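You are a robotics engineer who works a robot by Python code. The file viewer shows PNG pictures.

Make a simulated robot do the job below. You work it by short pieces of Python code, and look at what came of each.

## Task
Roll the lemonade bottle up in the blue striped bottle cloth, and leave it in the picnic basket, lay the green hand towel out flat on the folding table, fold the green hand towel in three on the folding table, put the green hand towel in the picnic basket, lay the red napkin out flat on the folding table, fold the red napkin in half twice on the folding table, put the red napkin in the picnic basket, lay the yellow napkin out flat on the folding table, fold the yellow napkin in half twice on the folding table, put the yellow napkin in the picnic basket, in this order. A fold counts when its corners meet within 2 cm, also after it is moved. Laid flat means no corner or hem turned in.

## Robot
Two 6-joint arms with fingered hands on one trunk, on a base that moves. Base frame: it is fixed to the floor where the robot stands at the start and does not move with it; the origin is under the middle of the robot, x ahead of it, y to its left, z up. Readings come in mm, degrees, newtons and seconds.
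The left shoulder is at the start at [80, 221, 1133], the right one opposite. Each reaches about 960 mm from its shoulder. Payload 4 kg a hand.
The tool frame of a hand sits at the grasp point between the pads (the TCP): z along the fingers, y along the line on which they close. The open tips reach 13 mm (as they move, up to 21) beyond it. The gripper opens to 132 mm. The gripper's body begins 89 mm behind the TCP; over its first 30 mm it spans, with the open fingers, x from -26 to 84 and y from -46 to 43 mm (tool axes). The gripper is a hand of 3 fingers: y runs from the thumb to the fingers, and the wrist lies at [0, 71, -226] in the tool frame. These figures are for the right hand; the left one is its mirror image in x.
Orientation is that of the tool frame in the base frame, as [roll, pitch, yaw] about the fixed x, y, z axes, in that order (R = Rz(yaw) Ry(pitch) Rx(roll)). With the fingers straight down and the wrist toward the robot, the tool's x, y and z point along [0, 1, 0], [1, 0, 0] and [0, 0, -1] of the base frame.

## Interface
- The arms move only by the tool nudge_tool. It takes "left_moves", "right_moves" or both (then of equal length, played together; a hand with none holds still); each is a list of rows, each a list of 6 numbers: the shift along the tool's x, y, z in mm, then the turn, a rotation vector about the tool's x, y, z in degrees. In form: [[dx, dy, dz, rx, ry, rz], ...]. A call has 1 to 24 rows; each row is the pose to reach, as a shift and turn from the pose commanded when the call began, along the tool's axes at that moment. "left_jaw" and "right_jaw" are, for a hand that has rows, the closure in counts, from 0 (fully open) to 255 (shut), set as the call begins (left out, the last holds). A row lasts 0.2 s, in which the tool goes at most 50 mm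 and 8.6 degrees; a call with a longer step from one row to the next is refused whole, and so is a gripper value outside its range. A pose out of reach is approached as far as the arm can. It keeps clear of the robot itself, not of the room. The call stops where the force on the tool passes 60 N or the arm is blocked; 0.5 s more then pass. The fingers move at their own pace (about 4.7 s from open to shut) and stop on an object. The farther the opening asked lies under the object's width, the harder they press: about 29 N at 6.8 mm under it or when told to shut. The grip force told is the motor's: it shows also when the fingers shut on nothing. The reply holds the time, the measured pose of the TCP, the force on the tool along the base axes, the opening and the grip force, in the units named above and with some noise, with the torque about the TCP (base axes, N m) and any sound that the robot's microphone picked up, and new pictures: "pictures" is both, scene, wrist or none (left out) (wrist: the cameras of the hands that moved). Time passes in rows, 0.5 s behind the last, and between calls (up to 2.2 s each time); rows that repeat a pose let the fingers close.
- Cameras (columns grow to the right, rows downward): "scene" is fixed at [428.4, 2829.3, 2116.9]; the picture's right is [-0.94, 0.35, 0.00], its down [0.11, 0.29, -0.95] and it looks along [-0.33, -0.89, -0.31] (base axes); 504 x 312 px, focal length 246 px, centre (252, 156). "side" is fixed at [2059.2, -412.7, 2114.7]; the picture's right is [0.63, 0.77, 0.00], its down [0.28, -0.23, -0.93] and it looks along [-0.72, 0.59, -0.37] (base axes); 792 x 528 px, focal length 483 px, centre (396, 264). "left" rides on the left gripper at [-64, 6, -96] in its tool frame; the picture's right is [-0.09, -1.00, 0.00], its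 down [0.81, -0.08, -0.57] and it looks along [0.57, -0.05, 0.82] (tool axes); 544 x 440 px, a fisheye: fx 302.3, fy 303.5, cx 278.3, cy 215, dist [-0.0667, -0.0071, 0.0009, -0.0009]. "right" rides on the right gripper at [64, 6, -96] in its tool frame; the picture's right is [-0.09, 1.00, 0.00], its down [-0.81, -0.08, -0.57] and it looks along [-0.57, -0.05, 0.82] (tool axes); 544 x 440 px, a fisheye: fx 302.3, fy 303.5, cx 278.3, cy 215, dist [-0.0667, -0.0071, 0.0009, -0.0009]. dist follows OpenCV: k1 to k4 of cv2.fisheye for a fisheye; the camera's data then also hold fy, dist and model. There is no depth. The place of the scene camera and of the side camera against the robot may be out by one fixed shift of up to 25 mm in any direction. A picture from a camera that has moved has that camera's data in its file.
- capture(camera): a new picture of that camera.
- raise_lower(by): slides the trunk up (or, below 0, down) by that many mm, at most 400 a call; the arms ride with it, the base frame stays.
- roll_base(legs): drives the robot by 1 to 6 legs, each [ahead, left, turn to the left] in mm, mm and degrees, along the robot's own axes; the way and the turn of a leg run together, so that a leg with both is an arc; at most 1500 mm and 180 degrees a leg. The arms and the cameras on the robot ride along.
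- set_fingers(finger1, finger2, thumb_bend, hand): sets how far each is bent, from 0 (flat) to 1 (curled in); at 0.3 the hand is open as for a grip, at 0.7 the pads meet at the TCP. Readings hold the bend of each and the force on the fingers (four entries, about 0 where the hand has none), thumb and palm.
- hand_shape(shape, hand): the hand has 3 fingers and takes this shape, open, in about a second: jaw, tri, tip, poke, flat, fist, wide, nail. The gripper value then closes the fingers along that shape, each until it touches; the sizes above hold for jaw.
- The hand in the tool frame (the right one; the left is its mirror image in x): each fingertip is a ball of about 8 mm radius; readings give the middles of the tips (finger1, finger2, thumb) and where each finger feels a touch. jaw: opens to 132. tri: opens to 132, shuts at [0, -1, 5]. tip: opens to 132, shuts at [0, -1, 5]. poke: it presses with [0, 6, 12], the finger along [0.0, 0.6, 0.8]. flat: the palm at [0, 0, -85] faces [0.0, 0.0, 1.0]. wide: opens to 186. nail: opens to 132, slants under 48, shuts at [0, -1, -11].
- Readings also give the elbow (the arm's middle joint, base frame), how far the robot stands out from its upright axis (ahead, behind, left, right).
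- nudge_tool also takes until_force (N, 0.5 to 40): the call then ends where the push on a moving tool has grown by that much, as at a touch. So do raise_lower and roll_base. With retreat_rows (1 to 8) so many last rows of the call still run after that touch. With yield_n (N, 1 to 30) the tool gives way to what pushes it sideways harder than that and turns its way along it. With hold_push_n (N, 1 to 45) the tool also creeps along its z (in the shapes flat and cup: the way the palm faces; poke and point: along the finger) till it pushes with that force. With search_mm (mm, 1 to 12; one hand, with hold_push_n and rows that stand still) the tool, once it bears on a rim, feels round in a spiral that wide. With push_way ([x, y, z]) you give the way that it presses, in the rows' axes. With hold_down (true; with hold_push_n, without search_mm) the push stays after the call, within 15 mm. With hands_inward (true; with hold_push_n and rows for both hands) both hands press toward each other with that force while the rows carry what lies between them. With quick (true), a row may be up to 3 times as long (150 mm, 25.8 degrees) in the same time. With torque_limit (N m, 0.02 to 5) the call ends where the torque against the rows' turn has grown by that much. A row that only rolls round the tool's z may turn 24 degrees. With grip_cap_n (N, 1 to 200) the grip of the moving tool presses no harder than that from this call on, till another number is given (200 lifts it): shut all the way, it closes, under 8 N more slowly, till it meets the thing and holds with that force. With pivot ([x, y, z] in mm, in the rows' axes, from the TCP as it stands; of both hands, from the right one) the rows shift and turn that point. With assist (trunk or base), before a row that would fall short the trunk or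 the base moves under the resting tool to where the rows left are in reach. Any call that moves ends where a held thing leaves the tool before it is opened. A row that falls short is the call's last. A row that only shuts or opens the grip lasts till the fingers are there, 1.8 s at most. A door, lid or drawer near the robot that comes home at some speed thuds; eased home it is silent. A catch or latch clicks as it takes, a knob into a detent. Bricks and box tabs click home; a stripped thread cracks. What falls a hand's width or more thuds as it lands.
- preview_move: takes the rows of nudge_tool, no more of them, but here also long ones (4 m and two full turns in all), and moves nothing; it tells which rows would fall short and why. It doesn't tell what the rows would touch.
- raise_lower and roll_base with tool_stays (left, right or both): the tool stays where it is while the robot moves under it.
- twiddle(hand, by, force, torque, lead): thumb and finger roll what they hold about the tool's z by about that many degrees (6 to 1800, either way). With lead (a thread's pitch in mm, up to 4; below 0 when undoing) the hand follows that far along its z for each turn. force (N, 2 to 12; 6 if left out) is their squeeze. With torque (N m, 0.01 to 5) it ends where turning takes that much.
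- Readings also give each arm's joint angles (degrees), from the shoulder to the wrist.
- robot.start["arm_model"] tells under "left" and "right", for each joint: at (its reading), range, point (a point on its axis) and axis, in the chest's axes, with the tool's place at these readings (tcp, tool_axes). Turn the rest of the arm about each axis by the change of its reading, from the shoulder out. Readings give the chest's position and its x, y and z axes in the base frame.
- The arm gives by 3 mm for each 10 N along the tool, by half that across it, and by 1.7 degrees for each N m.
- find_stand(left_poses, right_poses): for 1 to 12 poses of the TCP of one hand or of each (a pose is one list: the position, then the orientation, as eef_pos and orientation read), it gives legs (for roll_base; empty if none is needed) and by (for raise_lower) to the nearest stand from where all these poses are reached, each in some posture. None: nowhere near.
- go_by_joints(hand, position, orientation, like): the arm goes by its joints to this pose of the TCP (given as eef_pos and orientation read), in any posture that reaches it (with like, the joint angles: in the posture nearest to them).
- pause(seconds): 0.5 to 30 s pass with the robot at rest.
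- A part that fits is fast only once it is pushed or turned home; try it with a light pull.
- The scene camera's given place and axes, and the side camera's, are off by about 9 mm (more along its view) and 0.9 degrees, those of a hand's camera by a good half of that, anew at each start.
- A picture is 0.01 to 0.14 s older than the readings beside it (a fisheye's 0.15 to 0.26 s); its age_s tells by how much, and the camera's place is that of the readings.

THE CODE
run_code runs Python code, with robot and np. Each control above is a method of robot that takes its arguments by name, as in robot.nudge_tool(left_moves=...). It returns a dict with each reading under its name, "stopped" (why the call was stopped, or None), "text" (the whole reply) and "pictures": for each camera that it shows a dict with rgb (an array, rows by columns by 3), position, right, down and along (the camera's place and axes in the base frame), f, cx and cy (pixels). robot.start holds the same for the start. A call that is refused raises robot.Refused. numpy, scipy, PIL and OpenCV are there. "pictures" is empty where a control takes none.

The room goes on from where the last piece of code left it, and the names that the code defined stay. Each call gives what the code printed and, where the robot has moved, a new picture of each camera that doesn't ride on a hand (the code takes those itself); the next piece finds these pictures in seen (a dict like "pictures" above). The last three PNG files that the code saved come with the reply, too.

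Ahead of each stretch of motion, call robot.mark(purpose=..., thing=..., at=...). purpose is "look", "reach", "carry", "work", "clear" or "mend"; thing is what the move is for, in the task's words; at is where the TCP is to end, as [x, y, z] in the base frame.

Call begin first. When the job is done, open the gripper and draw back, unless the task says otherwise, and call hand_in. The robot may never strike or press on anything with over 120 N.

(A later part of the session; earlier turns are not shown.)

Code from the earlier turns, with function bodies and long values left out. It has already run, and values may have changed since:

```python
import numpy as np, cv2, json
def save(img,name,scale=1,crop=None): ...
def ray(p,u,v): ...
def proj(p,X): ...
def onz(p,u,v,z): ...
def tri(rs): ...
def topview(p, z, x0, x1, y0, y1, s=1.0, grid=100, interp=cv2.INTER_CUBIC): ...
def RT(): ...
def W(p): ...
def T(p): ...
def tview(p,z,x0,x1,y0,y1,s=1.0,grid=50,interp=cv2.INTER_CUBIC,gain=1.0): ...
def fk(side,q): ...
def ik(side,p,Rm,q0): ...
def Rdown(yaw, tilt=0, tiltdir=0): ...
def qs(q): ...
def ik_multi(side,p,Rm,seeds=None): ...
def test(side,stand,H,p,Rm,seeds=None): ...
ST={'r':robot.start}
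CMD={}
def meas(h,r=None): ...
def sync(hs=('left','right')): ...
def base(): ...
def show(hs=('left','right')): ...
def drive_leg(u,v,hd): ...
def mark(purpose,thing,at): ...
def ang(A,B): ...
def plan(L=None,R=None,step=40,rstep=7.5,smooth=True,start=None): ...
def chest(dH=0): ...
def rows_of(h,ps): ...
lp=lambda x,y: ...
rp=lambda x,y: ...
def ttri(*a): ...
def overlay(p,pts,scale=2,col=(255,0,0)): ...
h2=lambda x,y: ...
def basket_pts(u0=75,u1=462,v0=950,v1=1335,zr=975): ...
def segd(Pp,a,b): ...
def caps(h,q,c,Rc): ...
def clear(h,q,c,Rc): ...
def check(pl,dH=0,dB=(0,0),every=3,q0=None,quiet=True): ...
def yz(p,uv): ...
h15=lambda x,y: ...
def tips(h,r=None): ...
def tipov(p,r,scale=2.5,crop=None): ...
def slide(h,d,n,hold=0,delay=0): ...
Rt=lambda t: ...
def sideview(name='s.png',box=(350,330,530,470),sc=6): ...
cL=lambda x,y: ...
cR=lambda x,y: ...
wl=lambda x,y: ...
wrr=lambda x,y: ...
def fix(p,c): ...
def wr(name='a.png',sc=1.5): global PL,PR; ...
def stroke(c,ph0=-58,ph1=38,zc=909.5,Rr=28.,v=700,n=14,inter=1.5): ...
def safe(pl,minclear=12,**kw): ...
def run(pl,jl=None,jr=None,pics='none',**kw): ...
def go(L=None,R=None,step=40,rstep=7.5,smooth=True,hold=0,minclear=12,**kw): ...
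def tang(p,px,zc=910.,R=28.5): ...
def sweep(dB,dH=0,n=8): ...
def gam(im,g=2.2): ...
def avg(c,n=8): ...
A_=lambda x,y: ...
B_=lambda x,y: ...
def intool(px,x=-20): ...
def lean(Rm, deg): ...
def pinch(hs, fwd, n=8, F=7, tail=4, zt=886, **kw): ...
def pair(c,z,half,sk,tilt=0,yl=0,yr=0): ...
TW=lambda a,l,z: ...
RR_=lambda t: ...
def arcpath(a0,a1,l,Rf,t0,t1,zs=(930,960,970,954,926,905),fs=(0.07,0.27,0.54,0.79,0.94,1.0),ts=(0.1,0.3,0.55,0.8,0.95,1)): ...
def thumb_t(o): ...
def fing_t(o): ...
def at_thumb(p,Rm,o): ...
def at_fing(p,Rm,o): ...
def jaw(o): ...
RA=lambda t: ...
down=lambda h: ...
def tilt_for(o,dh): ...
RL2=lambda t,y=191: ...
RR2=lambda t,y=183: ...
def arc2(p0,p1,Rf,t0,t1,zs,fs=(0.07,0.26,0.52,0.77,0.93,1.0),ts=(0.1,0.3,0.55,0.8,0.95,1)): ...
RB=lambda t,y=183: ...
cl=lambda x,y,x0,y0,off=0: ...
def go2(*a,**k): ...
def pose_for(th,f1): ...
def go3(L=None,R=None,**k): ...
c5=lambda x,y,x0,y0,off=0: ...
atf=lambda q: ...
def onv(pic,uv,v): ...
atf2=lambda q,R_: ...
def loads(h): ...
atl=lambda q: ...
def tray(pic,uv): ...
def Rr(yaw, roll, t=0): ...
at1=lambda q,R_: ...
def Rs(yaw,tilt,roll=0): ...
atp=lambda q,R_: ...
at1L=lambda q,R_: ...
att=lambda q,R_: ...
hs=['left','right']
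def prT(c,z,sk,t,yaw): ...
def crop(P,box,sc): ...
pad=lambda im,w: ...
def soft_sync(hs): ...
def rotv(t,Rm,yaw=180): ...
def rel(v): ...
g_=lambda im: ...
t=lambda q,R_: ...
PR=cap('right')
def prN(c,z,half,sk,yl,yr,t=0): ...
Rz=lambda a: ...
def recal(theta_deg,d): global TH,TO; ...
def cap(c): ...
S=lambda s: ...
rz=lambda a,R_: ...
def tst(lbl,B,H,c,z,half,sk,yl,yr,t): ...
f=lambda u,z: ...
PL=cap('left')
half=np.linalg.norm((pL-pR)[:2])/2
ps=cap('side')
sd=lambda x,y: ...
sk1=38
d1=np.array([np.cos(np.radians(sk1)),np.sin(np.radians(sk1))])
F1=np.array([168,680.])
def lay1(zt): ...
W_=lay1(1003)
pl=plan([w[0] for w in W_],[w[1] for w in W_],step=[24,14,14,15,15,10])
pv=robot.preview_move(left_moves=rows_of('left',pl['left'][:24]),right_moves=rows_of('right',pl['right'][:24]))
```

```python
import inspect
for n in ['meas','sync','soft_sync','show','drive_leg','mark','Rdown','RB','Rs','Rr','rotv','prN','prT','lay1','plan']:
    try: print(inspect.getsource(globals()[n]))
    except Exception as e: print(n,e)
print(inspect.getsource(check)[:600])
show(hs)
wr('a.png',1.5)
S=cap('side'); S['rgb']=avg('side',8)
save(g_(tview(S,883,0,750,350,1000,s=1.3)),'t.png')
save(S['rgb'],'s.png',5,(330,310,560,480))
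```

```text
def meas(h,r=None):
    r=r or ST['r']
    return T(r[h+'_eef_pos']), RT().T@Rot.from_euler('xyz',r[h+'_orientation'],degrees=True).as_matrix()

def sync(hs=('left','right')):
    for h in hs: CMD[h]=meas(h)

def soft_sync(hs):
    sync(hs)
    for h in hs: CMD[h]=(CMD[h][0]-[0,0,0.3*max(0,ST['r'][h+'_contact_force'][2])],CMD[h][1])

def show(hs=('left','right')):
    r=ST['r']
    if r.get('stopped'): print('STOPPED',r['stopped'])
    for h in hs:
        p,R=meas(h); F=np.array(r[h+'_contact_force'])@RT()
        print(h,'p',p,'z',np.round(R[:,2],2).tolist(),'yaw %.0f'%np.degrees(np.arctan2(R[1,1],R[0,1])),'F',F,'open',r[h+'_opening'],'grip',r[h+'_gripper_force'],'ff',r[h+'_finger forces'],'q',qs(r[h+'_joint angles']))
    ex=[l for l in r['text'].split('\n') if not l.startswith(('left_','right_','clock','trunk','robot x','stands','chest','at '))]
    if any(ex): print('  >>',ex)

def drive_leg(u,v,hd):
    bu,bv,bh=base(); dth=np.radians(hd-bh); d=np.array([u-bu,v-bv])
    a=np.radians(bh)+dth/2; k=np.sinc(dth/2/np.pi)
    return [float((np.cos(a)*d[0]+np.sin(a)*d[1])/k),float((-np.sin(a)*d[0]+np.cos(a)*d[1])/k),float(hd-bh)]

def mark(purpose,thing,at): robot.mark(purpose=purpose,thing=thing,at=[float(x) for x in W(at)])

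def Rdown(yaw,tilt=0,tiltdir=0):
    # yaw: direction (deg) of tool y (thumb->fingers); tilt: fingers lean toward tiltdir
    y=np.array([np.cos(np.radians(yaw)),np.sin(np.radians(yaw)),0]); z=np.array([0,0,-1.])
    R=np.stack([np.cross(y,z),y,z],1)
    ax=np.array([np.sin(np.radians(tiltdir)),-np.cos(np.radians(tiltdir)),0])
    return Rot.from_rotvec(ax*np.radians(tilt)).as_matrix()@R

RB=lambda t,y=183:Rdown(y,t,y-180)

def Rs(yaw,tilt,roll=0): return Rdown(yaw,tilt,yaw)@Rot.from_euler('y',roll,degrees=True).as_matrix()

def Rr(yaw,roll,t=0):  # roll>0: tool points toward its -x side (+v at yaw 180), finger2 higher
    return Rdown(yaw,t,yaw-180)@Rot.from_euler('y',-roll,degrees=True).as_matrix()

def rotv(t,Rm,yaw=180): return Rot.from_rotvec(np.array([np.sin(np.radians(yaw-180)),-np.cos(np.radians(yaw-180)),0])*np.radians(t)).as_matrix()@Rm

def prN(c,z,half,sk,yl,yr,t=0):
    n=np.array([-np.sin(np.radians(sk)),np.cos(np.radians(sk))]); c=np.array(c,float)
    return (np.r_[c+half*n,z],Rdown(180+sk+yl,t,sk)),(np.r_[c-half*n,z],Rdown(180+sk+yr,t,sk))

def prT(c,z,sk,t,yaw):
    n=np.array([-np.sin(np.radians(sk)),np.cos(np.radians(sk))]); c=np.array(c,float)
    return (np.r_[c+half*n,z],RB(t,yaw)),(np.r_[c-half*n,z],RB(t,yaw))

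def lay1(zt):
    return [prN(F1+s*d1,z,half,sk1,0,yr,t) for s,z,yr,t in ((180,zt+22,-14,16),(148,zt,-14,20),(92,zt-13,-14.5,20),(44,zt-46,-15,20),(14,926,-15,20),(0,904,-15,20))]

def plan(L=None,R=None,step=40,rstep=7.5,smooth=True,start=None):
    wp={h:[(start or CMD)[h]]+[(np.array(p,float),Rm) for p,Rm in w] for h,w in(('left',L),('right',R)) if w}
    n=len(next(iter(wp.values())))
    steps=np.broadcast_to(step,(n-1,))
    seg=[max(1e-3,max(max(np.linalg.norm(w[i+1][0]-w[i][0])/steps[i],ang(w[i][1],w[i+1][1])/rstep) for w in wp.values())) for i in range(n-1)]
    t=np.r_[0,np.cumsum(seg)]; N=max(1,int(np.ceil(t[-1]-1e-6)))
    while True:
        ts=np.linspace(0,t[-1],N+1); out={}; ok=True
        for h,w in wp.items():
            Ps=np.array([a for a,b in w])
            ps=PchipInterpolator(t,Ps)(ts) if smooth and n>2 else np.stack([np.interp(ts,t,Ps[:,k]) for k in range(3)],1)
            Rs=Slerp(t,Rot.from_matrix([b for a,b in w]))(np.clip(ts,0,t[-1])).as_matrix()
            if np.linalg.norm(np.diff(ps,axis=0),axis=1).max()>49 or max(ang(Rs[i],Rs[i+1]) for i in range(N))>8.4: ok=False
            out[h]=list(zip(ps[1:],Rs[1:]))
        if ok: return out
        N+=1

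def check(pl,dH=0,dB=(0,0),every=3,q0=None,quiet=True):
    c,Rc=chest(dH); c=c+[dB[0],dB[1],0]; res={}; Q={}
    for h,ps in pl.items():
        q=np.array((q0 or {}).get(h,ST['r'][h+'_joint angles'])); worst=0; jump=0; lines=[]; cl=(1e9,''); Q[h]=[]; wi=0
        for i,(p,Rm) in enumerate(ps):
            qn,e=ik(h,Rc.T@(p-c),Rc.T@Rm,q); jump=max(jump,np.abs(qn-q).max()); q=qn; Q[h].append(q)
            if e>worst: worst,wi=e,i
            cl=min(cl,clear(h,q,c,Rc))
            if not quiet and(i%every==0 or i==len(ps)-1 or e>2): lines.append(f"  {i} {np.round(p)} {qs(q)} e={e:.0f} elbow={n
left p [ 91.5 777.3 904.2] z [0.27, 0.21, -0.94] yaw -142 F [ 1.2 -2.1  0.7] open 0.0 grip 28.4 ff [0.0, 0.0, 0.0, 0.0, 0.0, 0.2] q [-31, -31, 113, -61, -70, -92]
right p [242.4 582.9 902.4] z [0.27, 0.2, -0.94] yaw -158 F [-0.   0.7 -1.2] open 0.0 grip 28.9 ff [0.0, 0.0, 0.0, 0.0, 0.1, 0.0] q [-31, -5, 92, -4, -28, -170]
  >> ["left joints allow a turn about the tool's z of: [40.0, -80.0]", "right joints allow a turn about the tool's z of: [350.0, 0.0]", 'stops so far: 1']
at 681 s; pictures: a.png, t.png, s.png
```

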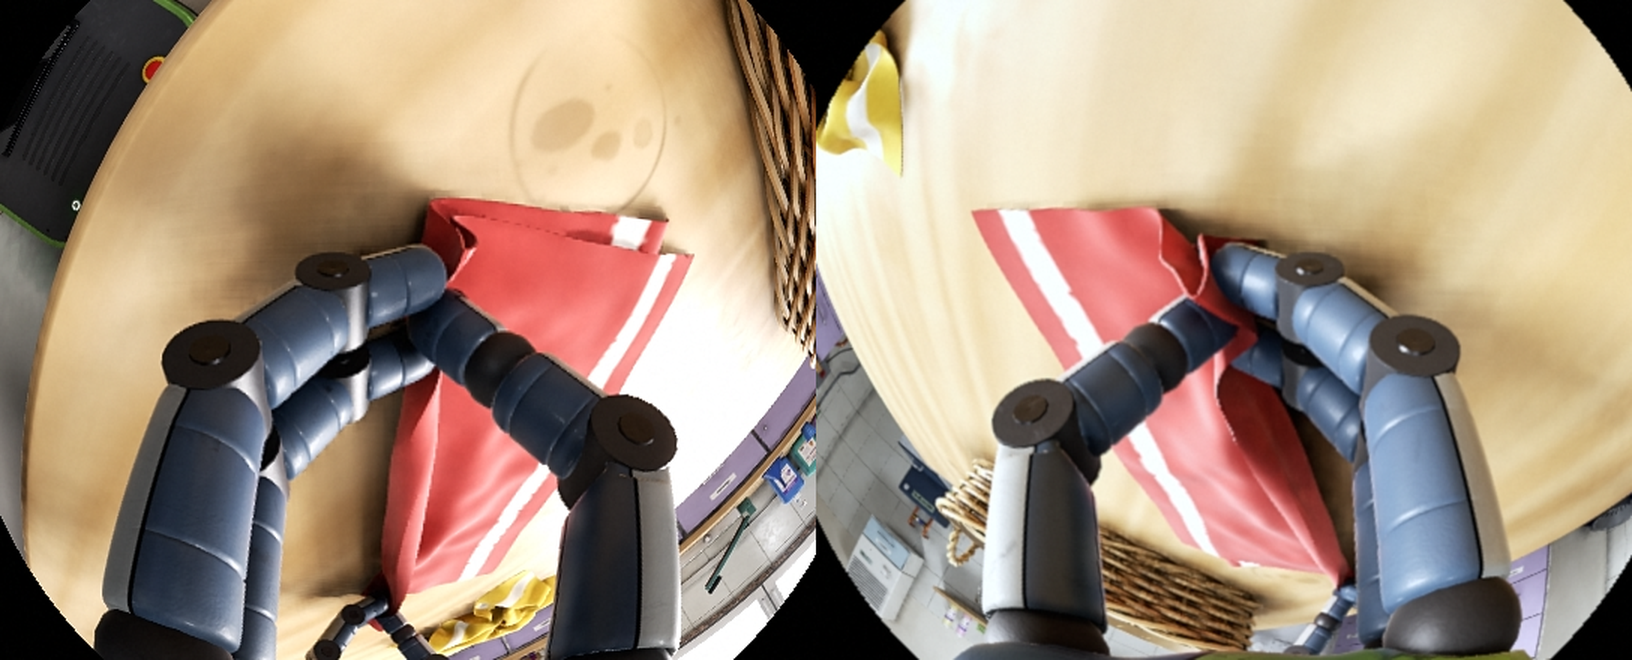

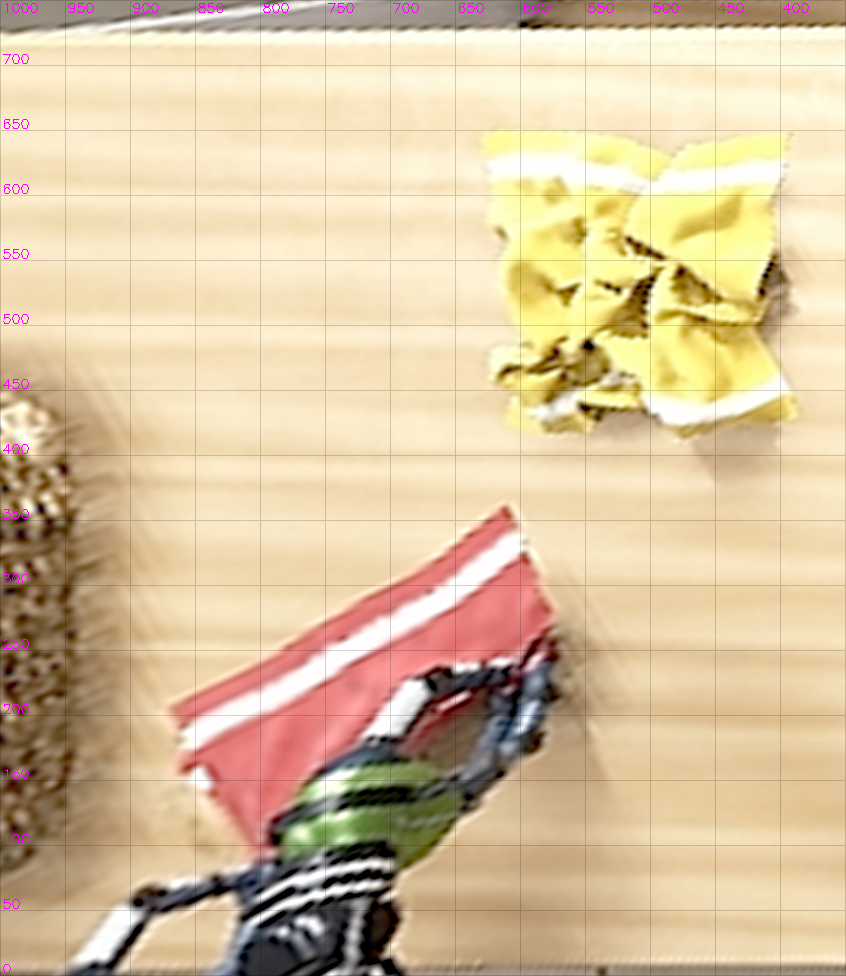

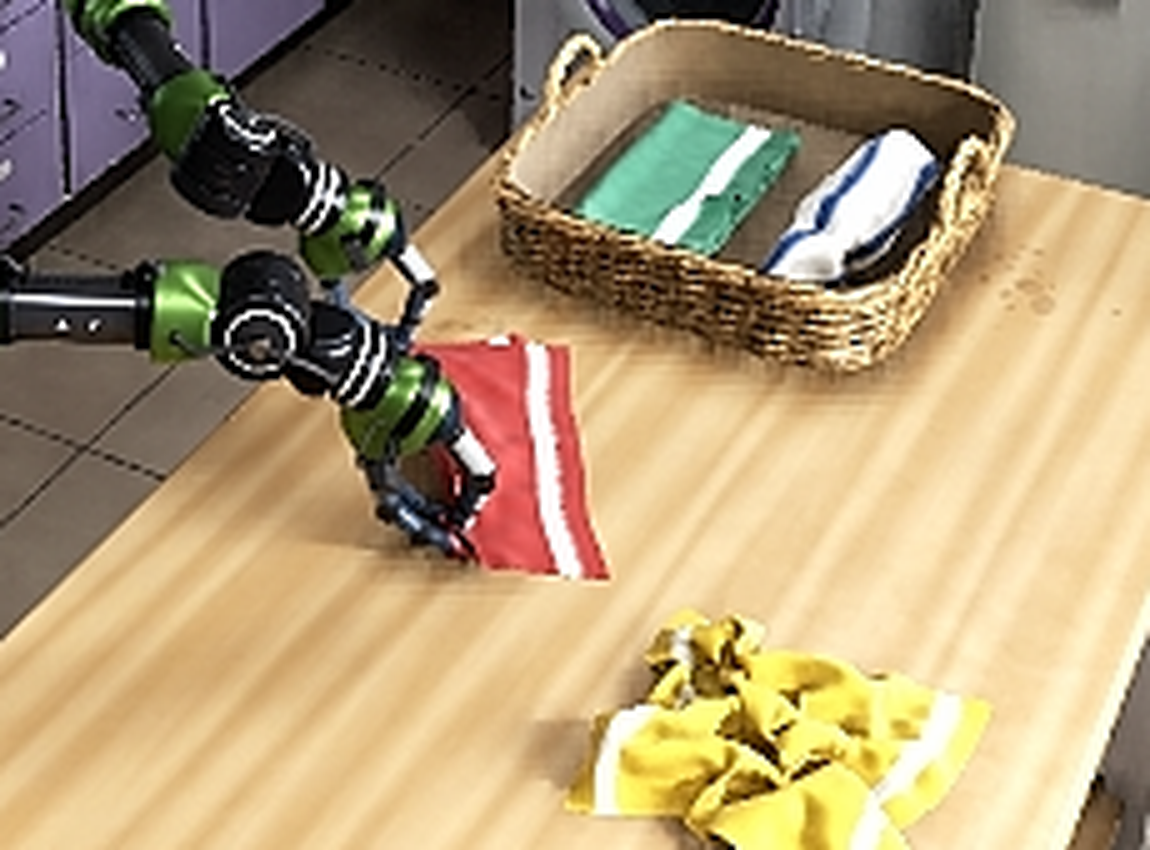

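```python
PL['rgb']=avg('left',6); PR['rgb']=avg('right',6)
save(g_(crop(PL,(240,110,480,420),4)),'a.png')
save(g_(crop(PR,(90,110,380,420),4)),'b.png')
save(np.hstack([g_(tview(PL,884,30,400,520,920,s=1.6)),g_(tview(PR,884,30,400,520,920,s=1.6))]),'t.png')
```

```text
at 681 s; pictures: a.png, b.png, t.png
```

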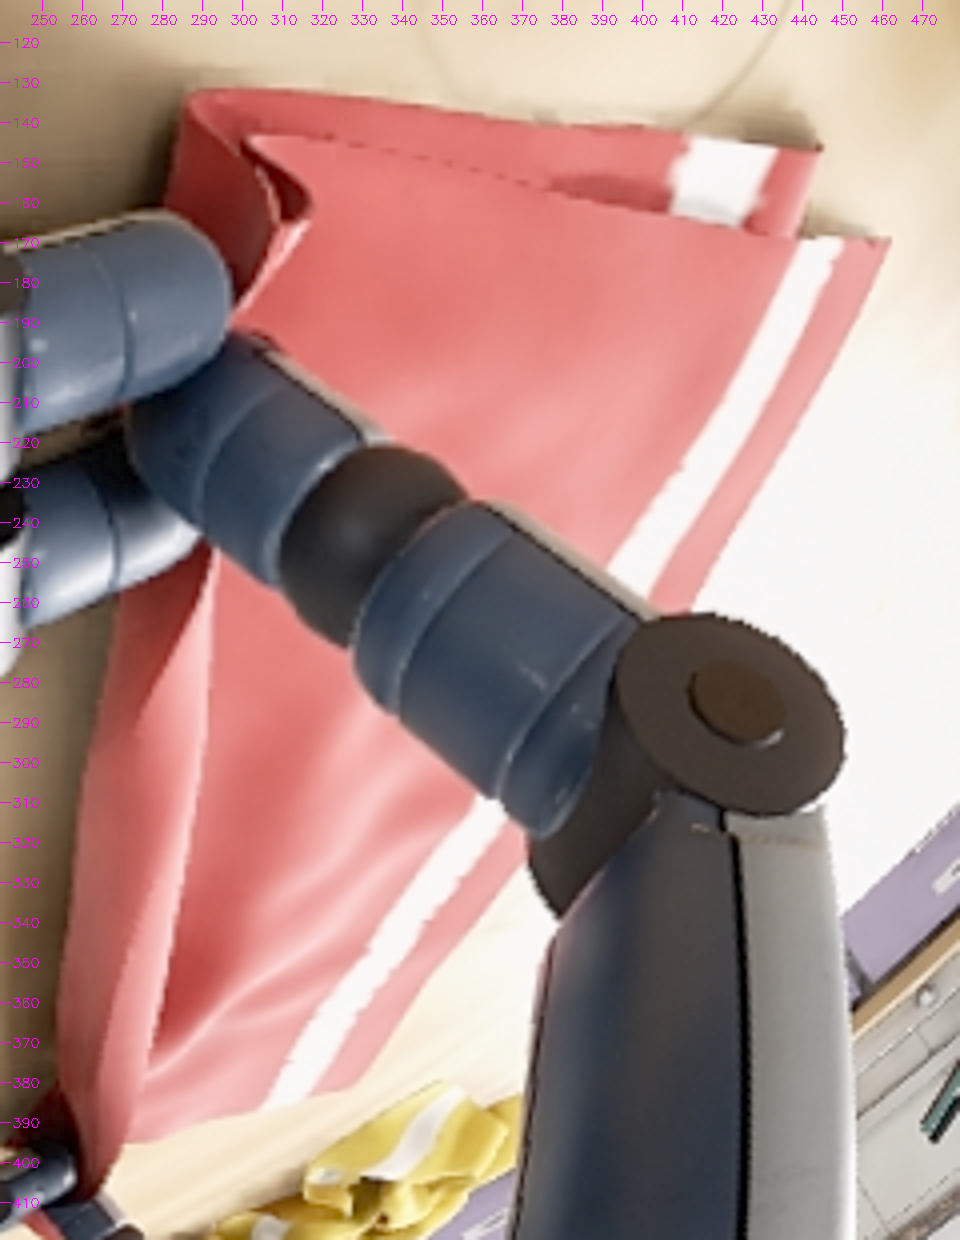

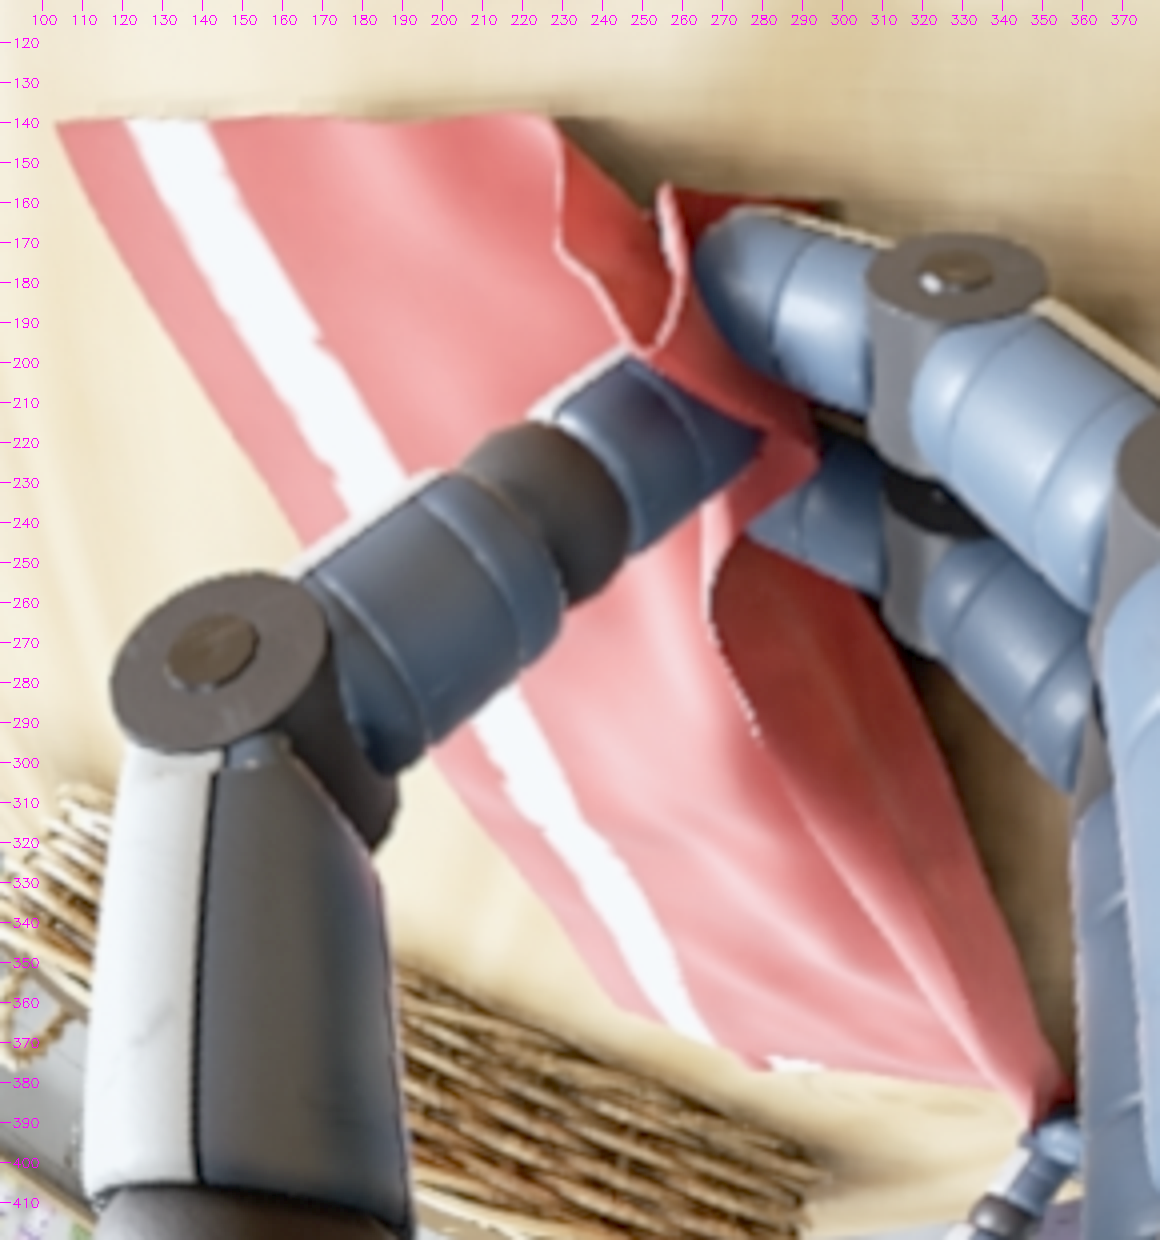

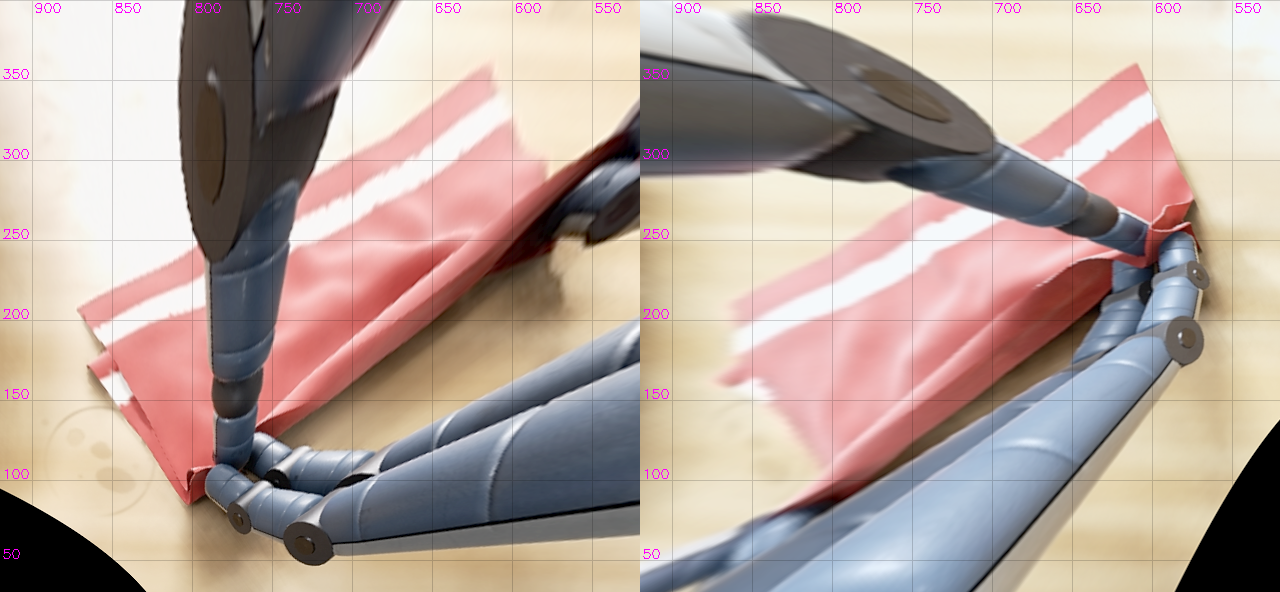

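```python
dd=lambda a:np.array([np.cos(np.radians(a)),np.sin(np.radians(a))])
nn=lambda a:np.array([-np.sin(np.radians(a)),np.cos(np.radians(a))])
TL=np.array([204,870.]); TR=np.array([357,607.])
hl=np.r_[TL-30*dd(30)-22*nn(30),945]; hr=np.r_[TR-30*dd(30)+22*nn(30),945]
mark('mend','red napkin',hl)
pL,RL_=CMD['left']; pR,RR_=CMD['right']
b=np.r_[-6*dd(38),0]
pl=plan([(pL+b+[0,0,2],RL_)],[(pR+b+[0,0,2],RR_)],step=1.6)
for h in pl: pl[h]=pl[h]+[pl[h][-1]]*2
try: run(safe(pl,-14),jl=jaw(30),jr=jaw(30))
except RuntimeError as e: print(e)
show()
go3([(pL+b+[-5,-4,28],RL_),(pL+[25,18,50],RB(10,214)),(hl,RB(0,210))],[(pR+b+[-5,-4,28],RR_),(pR+[22,10,52],RB(10,200)),(hr,RB(0,197))],step=[12,25,30],minclear=-14,jl=jaw(30),jr=jaw(30))
show(); wr('a.png',1.5)
PL['rgb']=avg('left',5); PR['rgb']=avg('right',5)
save(np.hstack([g_(tview(PL,884,30,400,520,920,s=1.9)),g_(tview(PR,884,30,400,520,920,s=1.9))]),'t.png')
```

```text
left rows 6 worst 0.0@1 maxjump 0 end [-33, -31, 113, -61, -72, -91] clear 83 hand/table
right rows 6 worst 0.0@0 maxjump 1 end [-31, -6, 94, -3, -29, -171] clear 83 hand/table
  arm-arm 103 fore/fore
left p [ 86.5 773.8 905.6] z [0.27, 0.21, -0.94] yaw -142 F [ 0.6 -0.7  1. ] open 30.8 grip 0.0 ff [0.0, 0.1, 0.0, 0.0, 0.1, 0.0] q [-33, -31, 113, -61, -72, -91]
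right p [238.4 579.6 903.8] z [0.27, 0.2, -0.94] yaw -158 F [ 0.6 -0.9 -1.4] open 31.7 grip 0.0 ff [0.0, 0.0, 0.0, 0.0, 0.0, 0.0] q [-31, -6, 94, -4, -29, -170]
  >> ["left joints allow a turn about the tool's z of: [50.0, -80.0]", "right joints allow a turn about the tool's z of: [350.0, 0.0]", 'stops so far: 1']
left rows 7 worst 0.0@6 maxjump 17 end [5, -13, 113, -19, -65, -150] clear 70 cam/basket
right rows 7 worst 0.0@5 maxjump 9 end [-32, 19, 76, -9, -56, -165] clear 95 hand/table
  arm-arm 102 fore/fore
left p [189.1 836.6 943.6] z [-0.01, 0.0, -1.0] yaw -150 F [-1.  -0.   0.6] open 30.8 grip 0.2 ff [0.0, 0.1, 0.0, 0.0, 0.0, 0.0] q [5, -13, 113, -19, -65, -150]
right p [320.  611.1 942.7] z [-0.0, 0.0, -1.0] yaw -163 F [-0.  -0.5 -0.2] open 31.8 grip 0.0 ff [0.0, 0.1, 0.0, 0.0, 0.0, 0.1] q [-32, 19, 76, -9, -56, -165]
  >> ["left joints allow a turn about the tool's z of: [10.0, -80.0]", "right joints allow a turn about the tool's z of: [130.0, 0.0]", 'stops so far: 1']
at 685 s; pictures: scene, side, a.png, t.png
```

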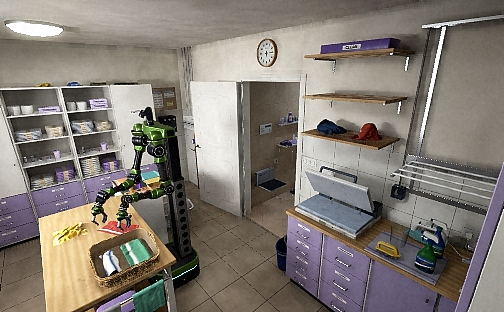

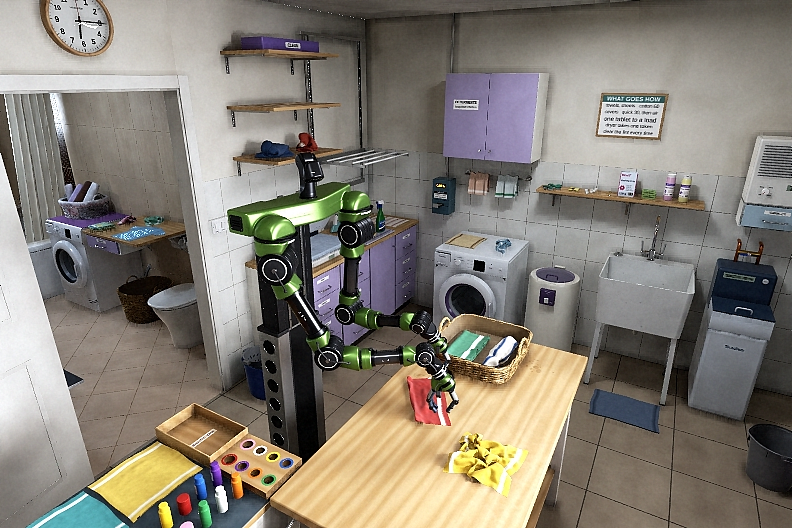

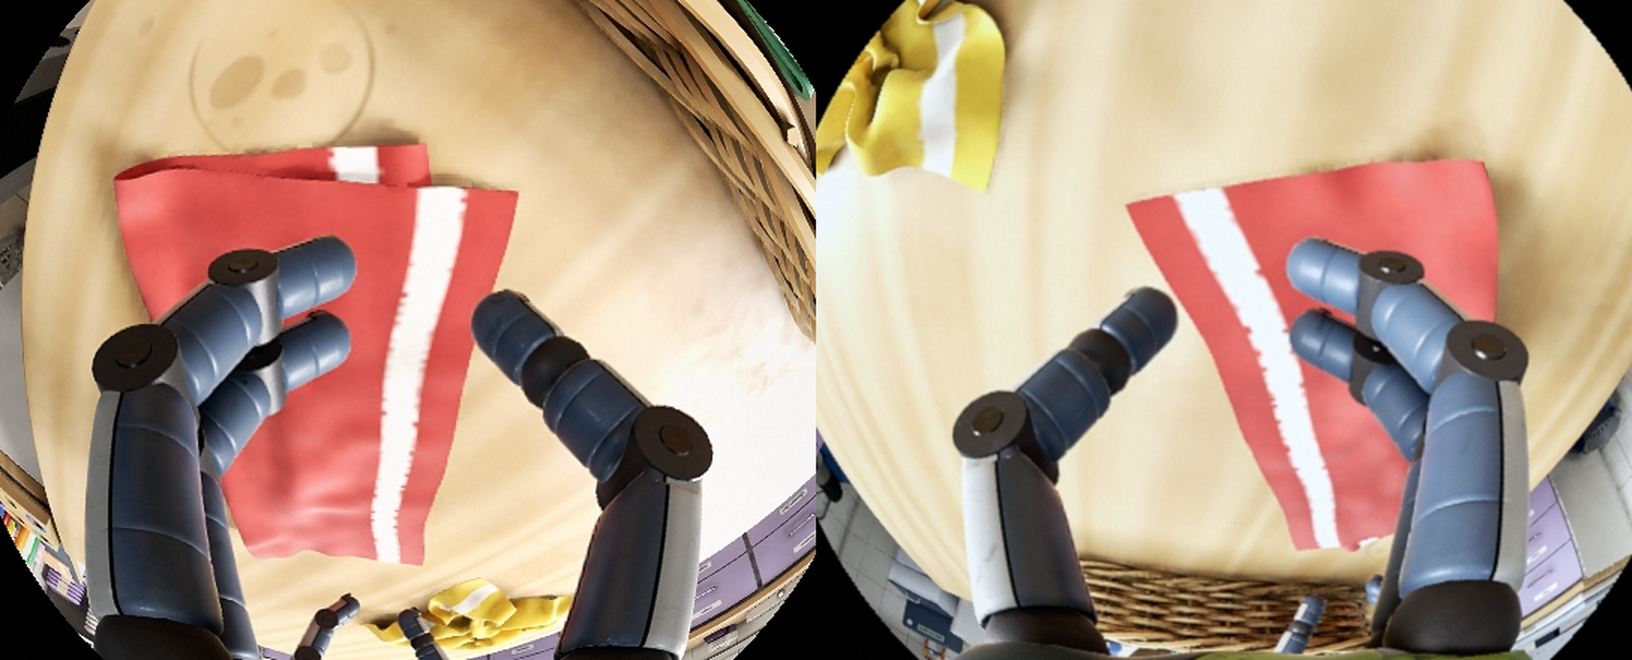

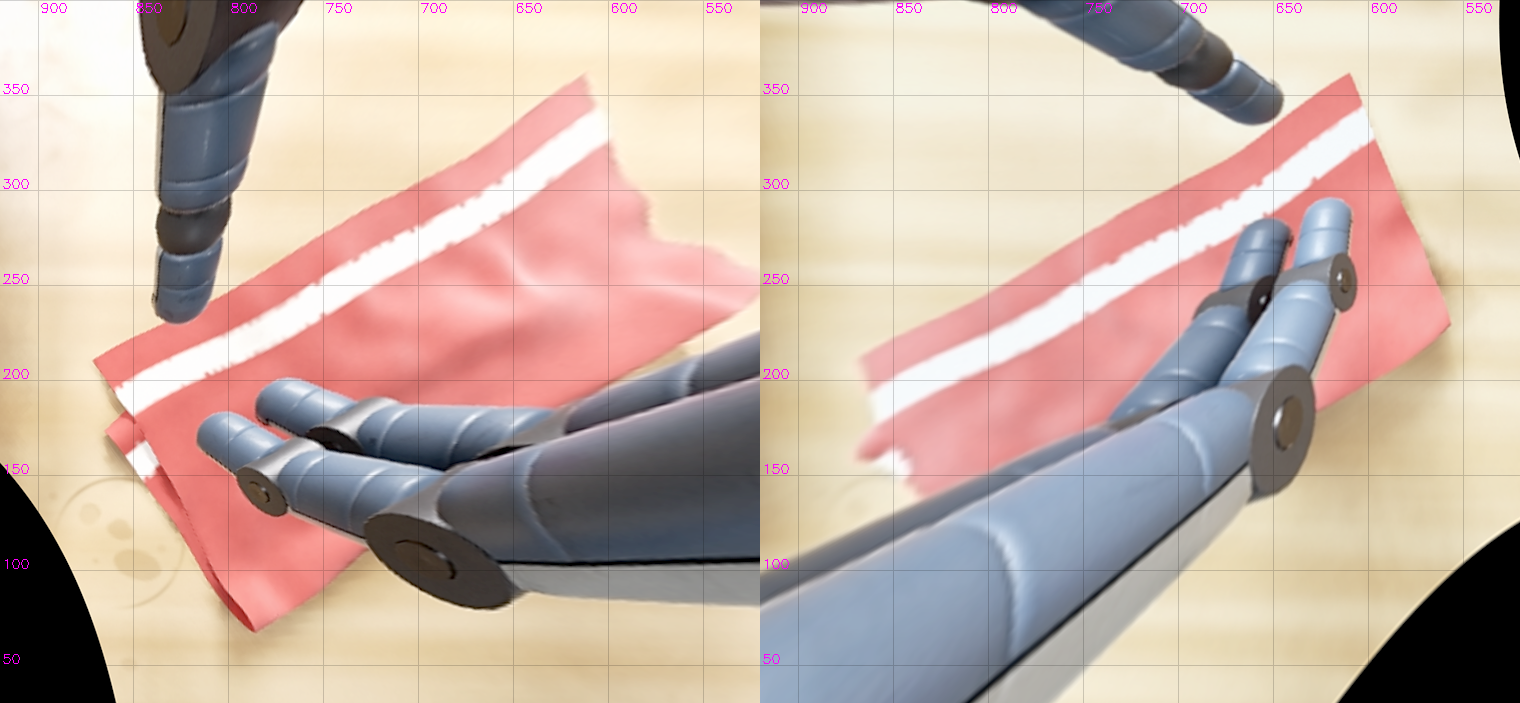

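```python
PL['rgb']=avg('left',12); PR['rgb']=avg('right',12)
def relief(P,box=(150,390,520,890),s=2.6,k=9,z=885):
    im=tview(P,z,*box,s=s,grid=0).astype(np.float32)
    g=im[...,1]; red=((im[...,0]-im[...,1])>35).astype(np.float32); red=cv2.erode(red,np.ones((7,7)))
    lo=cv2.GaussianBlur(g*red,(0,0),45)/(cv2.GaussianBlur(red,(0,0),45)+1e-4)
    o=np.where(red>0,128+k*(cv2.GaussianBlur(g,(0,0),2)-lo),im.mean(2)*0.4+150)
    o=np.ascontiguousarray(np.repeat(np.clip(o,0,255).astype(np.uint8)[...,None],3,2))
    for x in range(box[0]//50*50+50,box[1],50): cv2.putText(o,str(x),(2,int((box[1]-x)*s)),0,0.45,(255,0,255),1)
    for y in range(box[2]//50*50+50,box[3],50): cv2.putText(o,str(y),(int((box[3]-y)*s),12),0,0.45,(255,0,255),1)
    return o
save(np.vstack([relief(PL),relief(PR)]),'t.png')
save(avg('side',12),'s.png',12,(400,370,465,435))
```

```text
at 685 s; pictures: t.png, s.png
```

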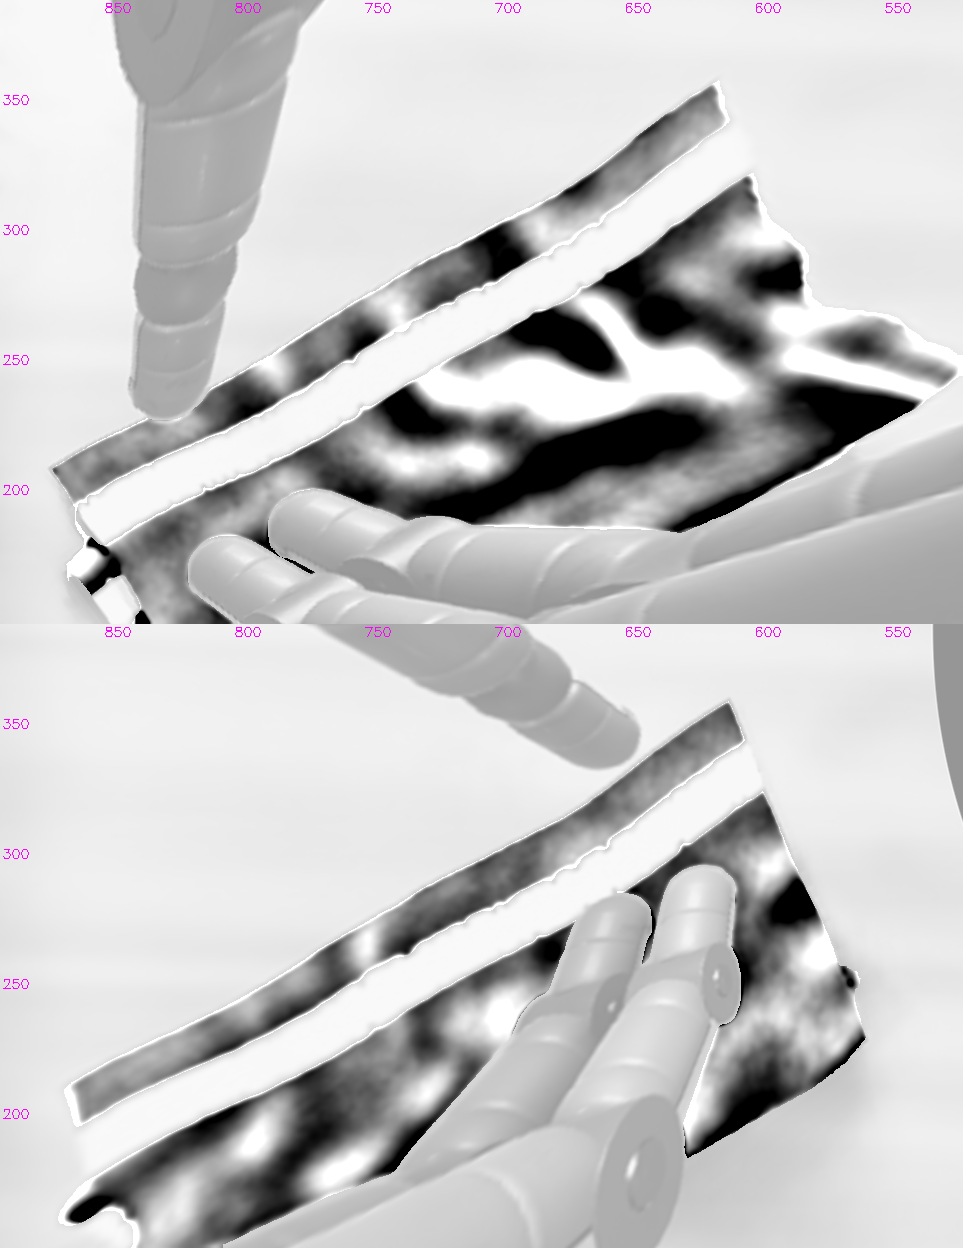

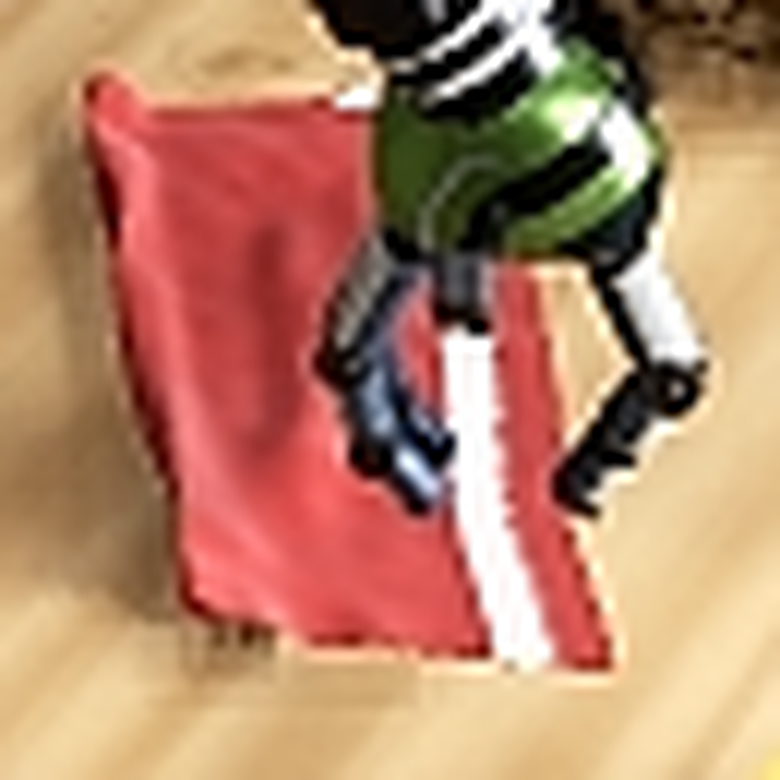

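```python
TL=np.array([210,871.]); TR=np.array([361,610.])
oL,oR=ST['r']['left_opening'],ST['r']['right_opening']
yL,yR=250,187
tL=TL-9*dd(28)-12*nn(28); tR=TR-9*dd(35)+13*nn(25)
pL,RL_=at_thumb(np.r_[tL,897],RB(-1.5,yL),oL); pR,RR_=at_thumb(np.r_[tR,897],RB(-1.5,yR),oR)
print(pL,pR)
mark('mend','red napkin',pL)
go([(pL+[0,0,14],RL_),(pL,RL_)],[(pR+[0,0,14],RR_),(pR,RR_)],step=[20,8],minclear=-14)
show(); print(tips('left').round(1),tips('right').round(1))
wr('a.png',1.5)
```

```text
[199.6 833.8 901.6] [324.  613.7 901.6]
left rows 8 worst 0.0@2 maxjump 8 end [0, -6, 100, -37, -82, -107] clear 63 hand/basket
right rows 8 worst 0.0@6 maxjump 2 end [-33, 22, 65, -18, -52, -150] clear 87 hand/table
  arm-arm 66 fore/fore
left p [198.5 834.3 900.4] z [-0.01, -0.02, -1.0] yaw -110 F [-0.4 -0.1  0.2] open 30.8 grip 0.1 ff [0.0, 0.1, 0.1, 0.0, 0.0, 0.0] q [0, -6, 100, -37, -82, -107]
right p [323.4 613.1 899. ] z [-0.02, -0.0, -1.0] yaw -173 F [ 0.3 -0.5  0.4] open 31.8 grip 0.0 ff [0.1, 0.0, 0.2, 0.0, 0.0, 0.0] q [-33, 22, 65, -19, -52, -150]
  >> ["left joints allow a turn about the tool's z of: [50.0, -50.0]", "right joints allow a turn about the tool's z of: [80.0, -10.0]", 'stops so far: 1']
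[[178.2 816.9 896.1]
 [202.1 807.4 895.8]
 [206.4 856.5 895. ]] [[301.2 598.3 894.8]
 [299.6 621.7 895.4]
 [347.  616.6 894.4]]
at 688 s; pictures: scene, side, a.png
```

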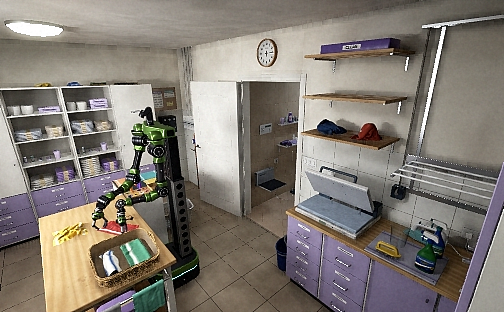

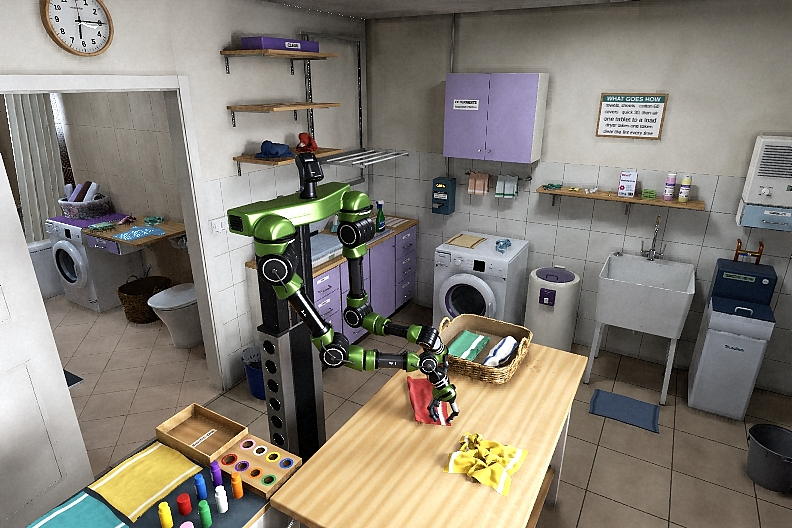

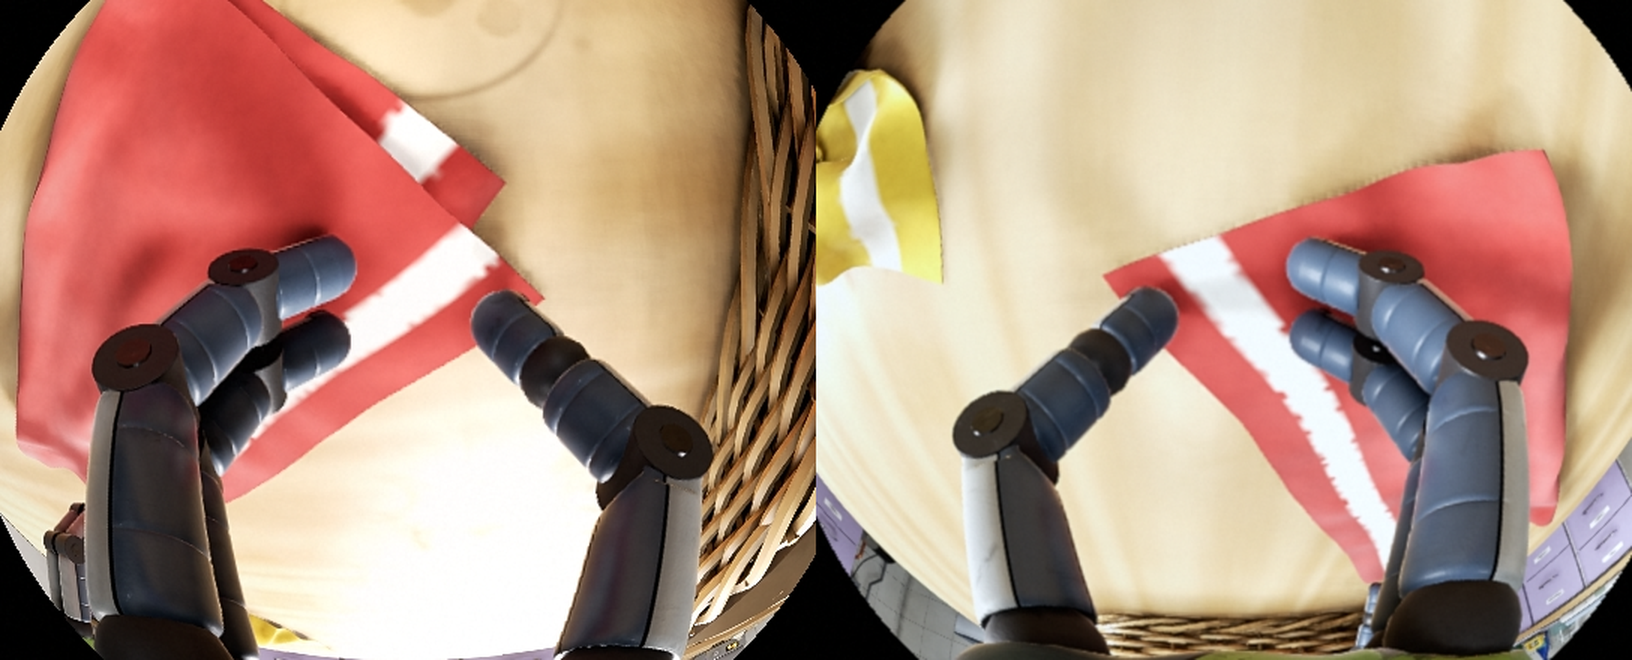

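```python
def foot(P,h,z=883.5,box=None,s=5):
    t=tips(h); c=t.mean(0); box=box or (int(c[0])-55,int(c[0])+55,int(c[1])-55,int(c[1])+55)
    im=g_(tview(P,z,*box,s=s,grid=10))
    for q in t: cv2.circle(im,(int((box[3]-q[1])*s),int((box[1]-q[0])*s)),5,(0,255,0),-1)
    return im
save(np.hstack([foot(PL,'left',s=6),foot(PR,'right',s=6)]),'t.png')
```

```text
at 688 s; pictures: t.png
```

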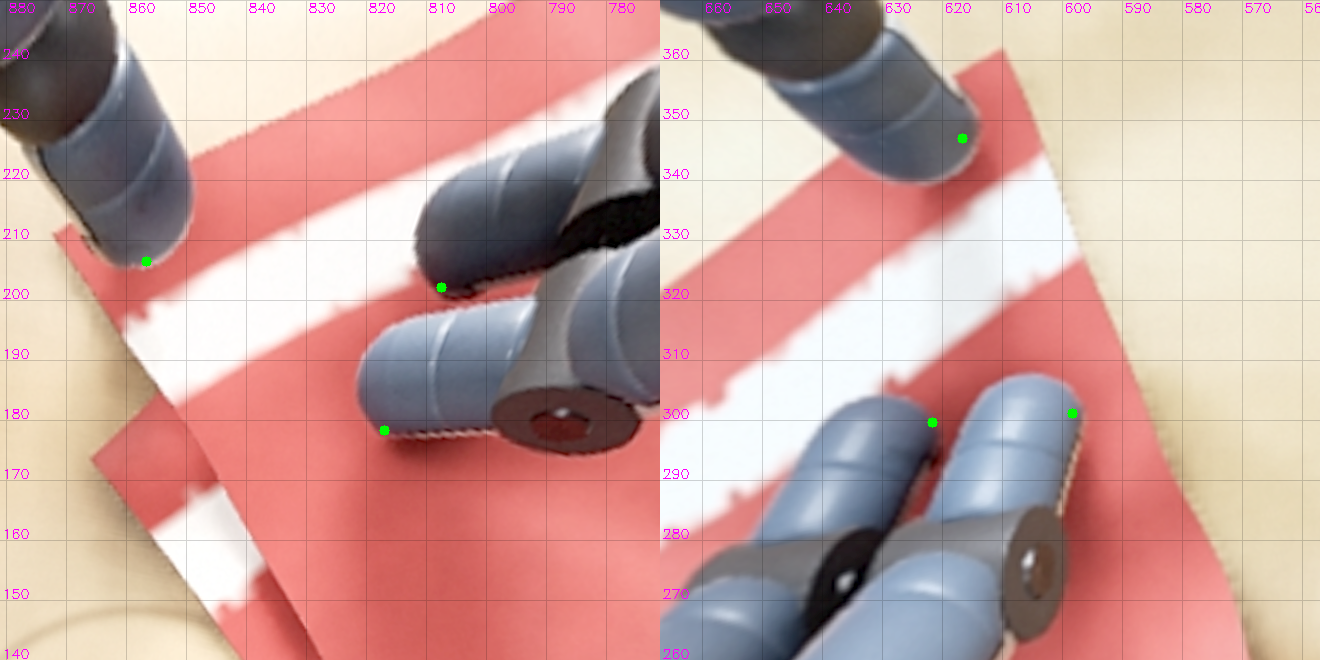

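```python
yL,yR=258,190
pL,RL_=at_thumb(np.r_[209.7,861.3,894],RB(-1.2,yL),25); pR,RR_=at_thumb(np.r_[352.3,614.3,895],RB(-1.2,yR),25)
go([(pL,RL_)],[(pR,RR_)],step=3,rstep=3,hold=1,minclear=-14,jl=jaw(25),jr=jaw(25))
pl=plan([((*pL[:2],886),RL_)],[((*pR[:2],886),RR_)],step=2)
run(pl,until_force=3); soft_sync(hs)
for h,(p,Rm) in (('left',(pL,RL_)),('right',(pR,RR_))): CMD[h]=(CMD[h][0],CMD[h][1])
run({h:[CMD[h]]*5 for h in hs},hold_push_n=6); show(); print(tips('left').round(1),tips('right').round(1))
wr('a.png',1.5); save(np.hstack([foot(PL,'left',s=6),foot(PR,'right',s=6)]),'t.png')
```

```text
left rows 5 worst 0.0@1 maxjump 2 end [1, -4, 97, -38, -86, -100] clear 56 hand/basket
right rows 5 worst 0.0@1 maxjump 1 end [-32, 23, 63, -16, -50, -154] clear 84 hand/table
  arm-arm 68 fore/fore
left p [205.1 841.2 894.6] z [-0.01, -0.02, -1.0] yaw -102 F [-1.2  0.5  7.1] open 25.2 grip 0.0 ff [0.0, 0.1, 0.0, 0.1, 3.0, 0.0] q [1, -4, 96, -38, -86, -100]
right p [331.8 610.2 895.5] z [-0.02, -0.0, -1.0] yaw -170 F [ 0.1 -1.7  6.5] open 25.4 grip 0.0 ff [0.1, 0.0, 0.0, 0.0, 0.1, 0.1] q [-32, 23, 63, -16, -49, -154]
  >> ["left joints allow a turn about the tool's z of: [60.0, -50.0]", "right joints allow a turn about the tool's z of: [80.0, -10.0]", 'stops so far: 1']
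[[189.  823.6 890.1]
 [212.7 819.  890.4]
 [210.3 863.  889.9]] [[314.6 594.9 891.1]
 [309.6 618.4 890.5]
 [352.6 614.3 891.1]]
at 692 s; pictures: scene, side, a.png, t.png
```

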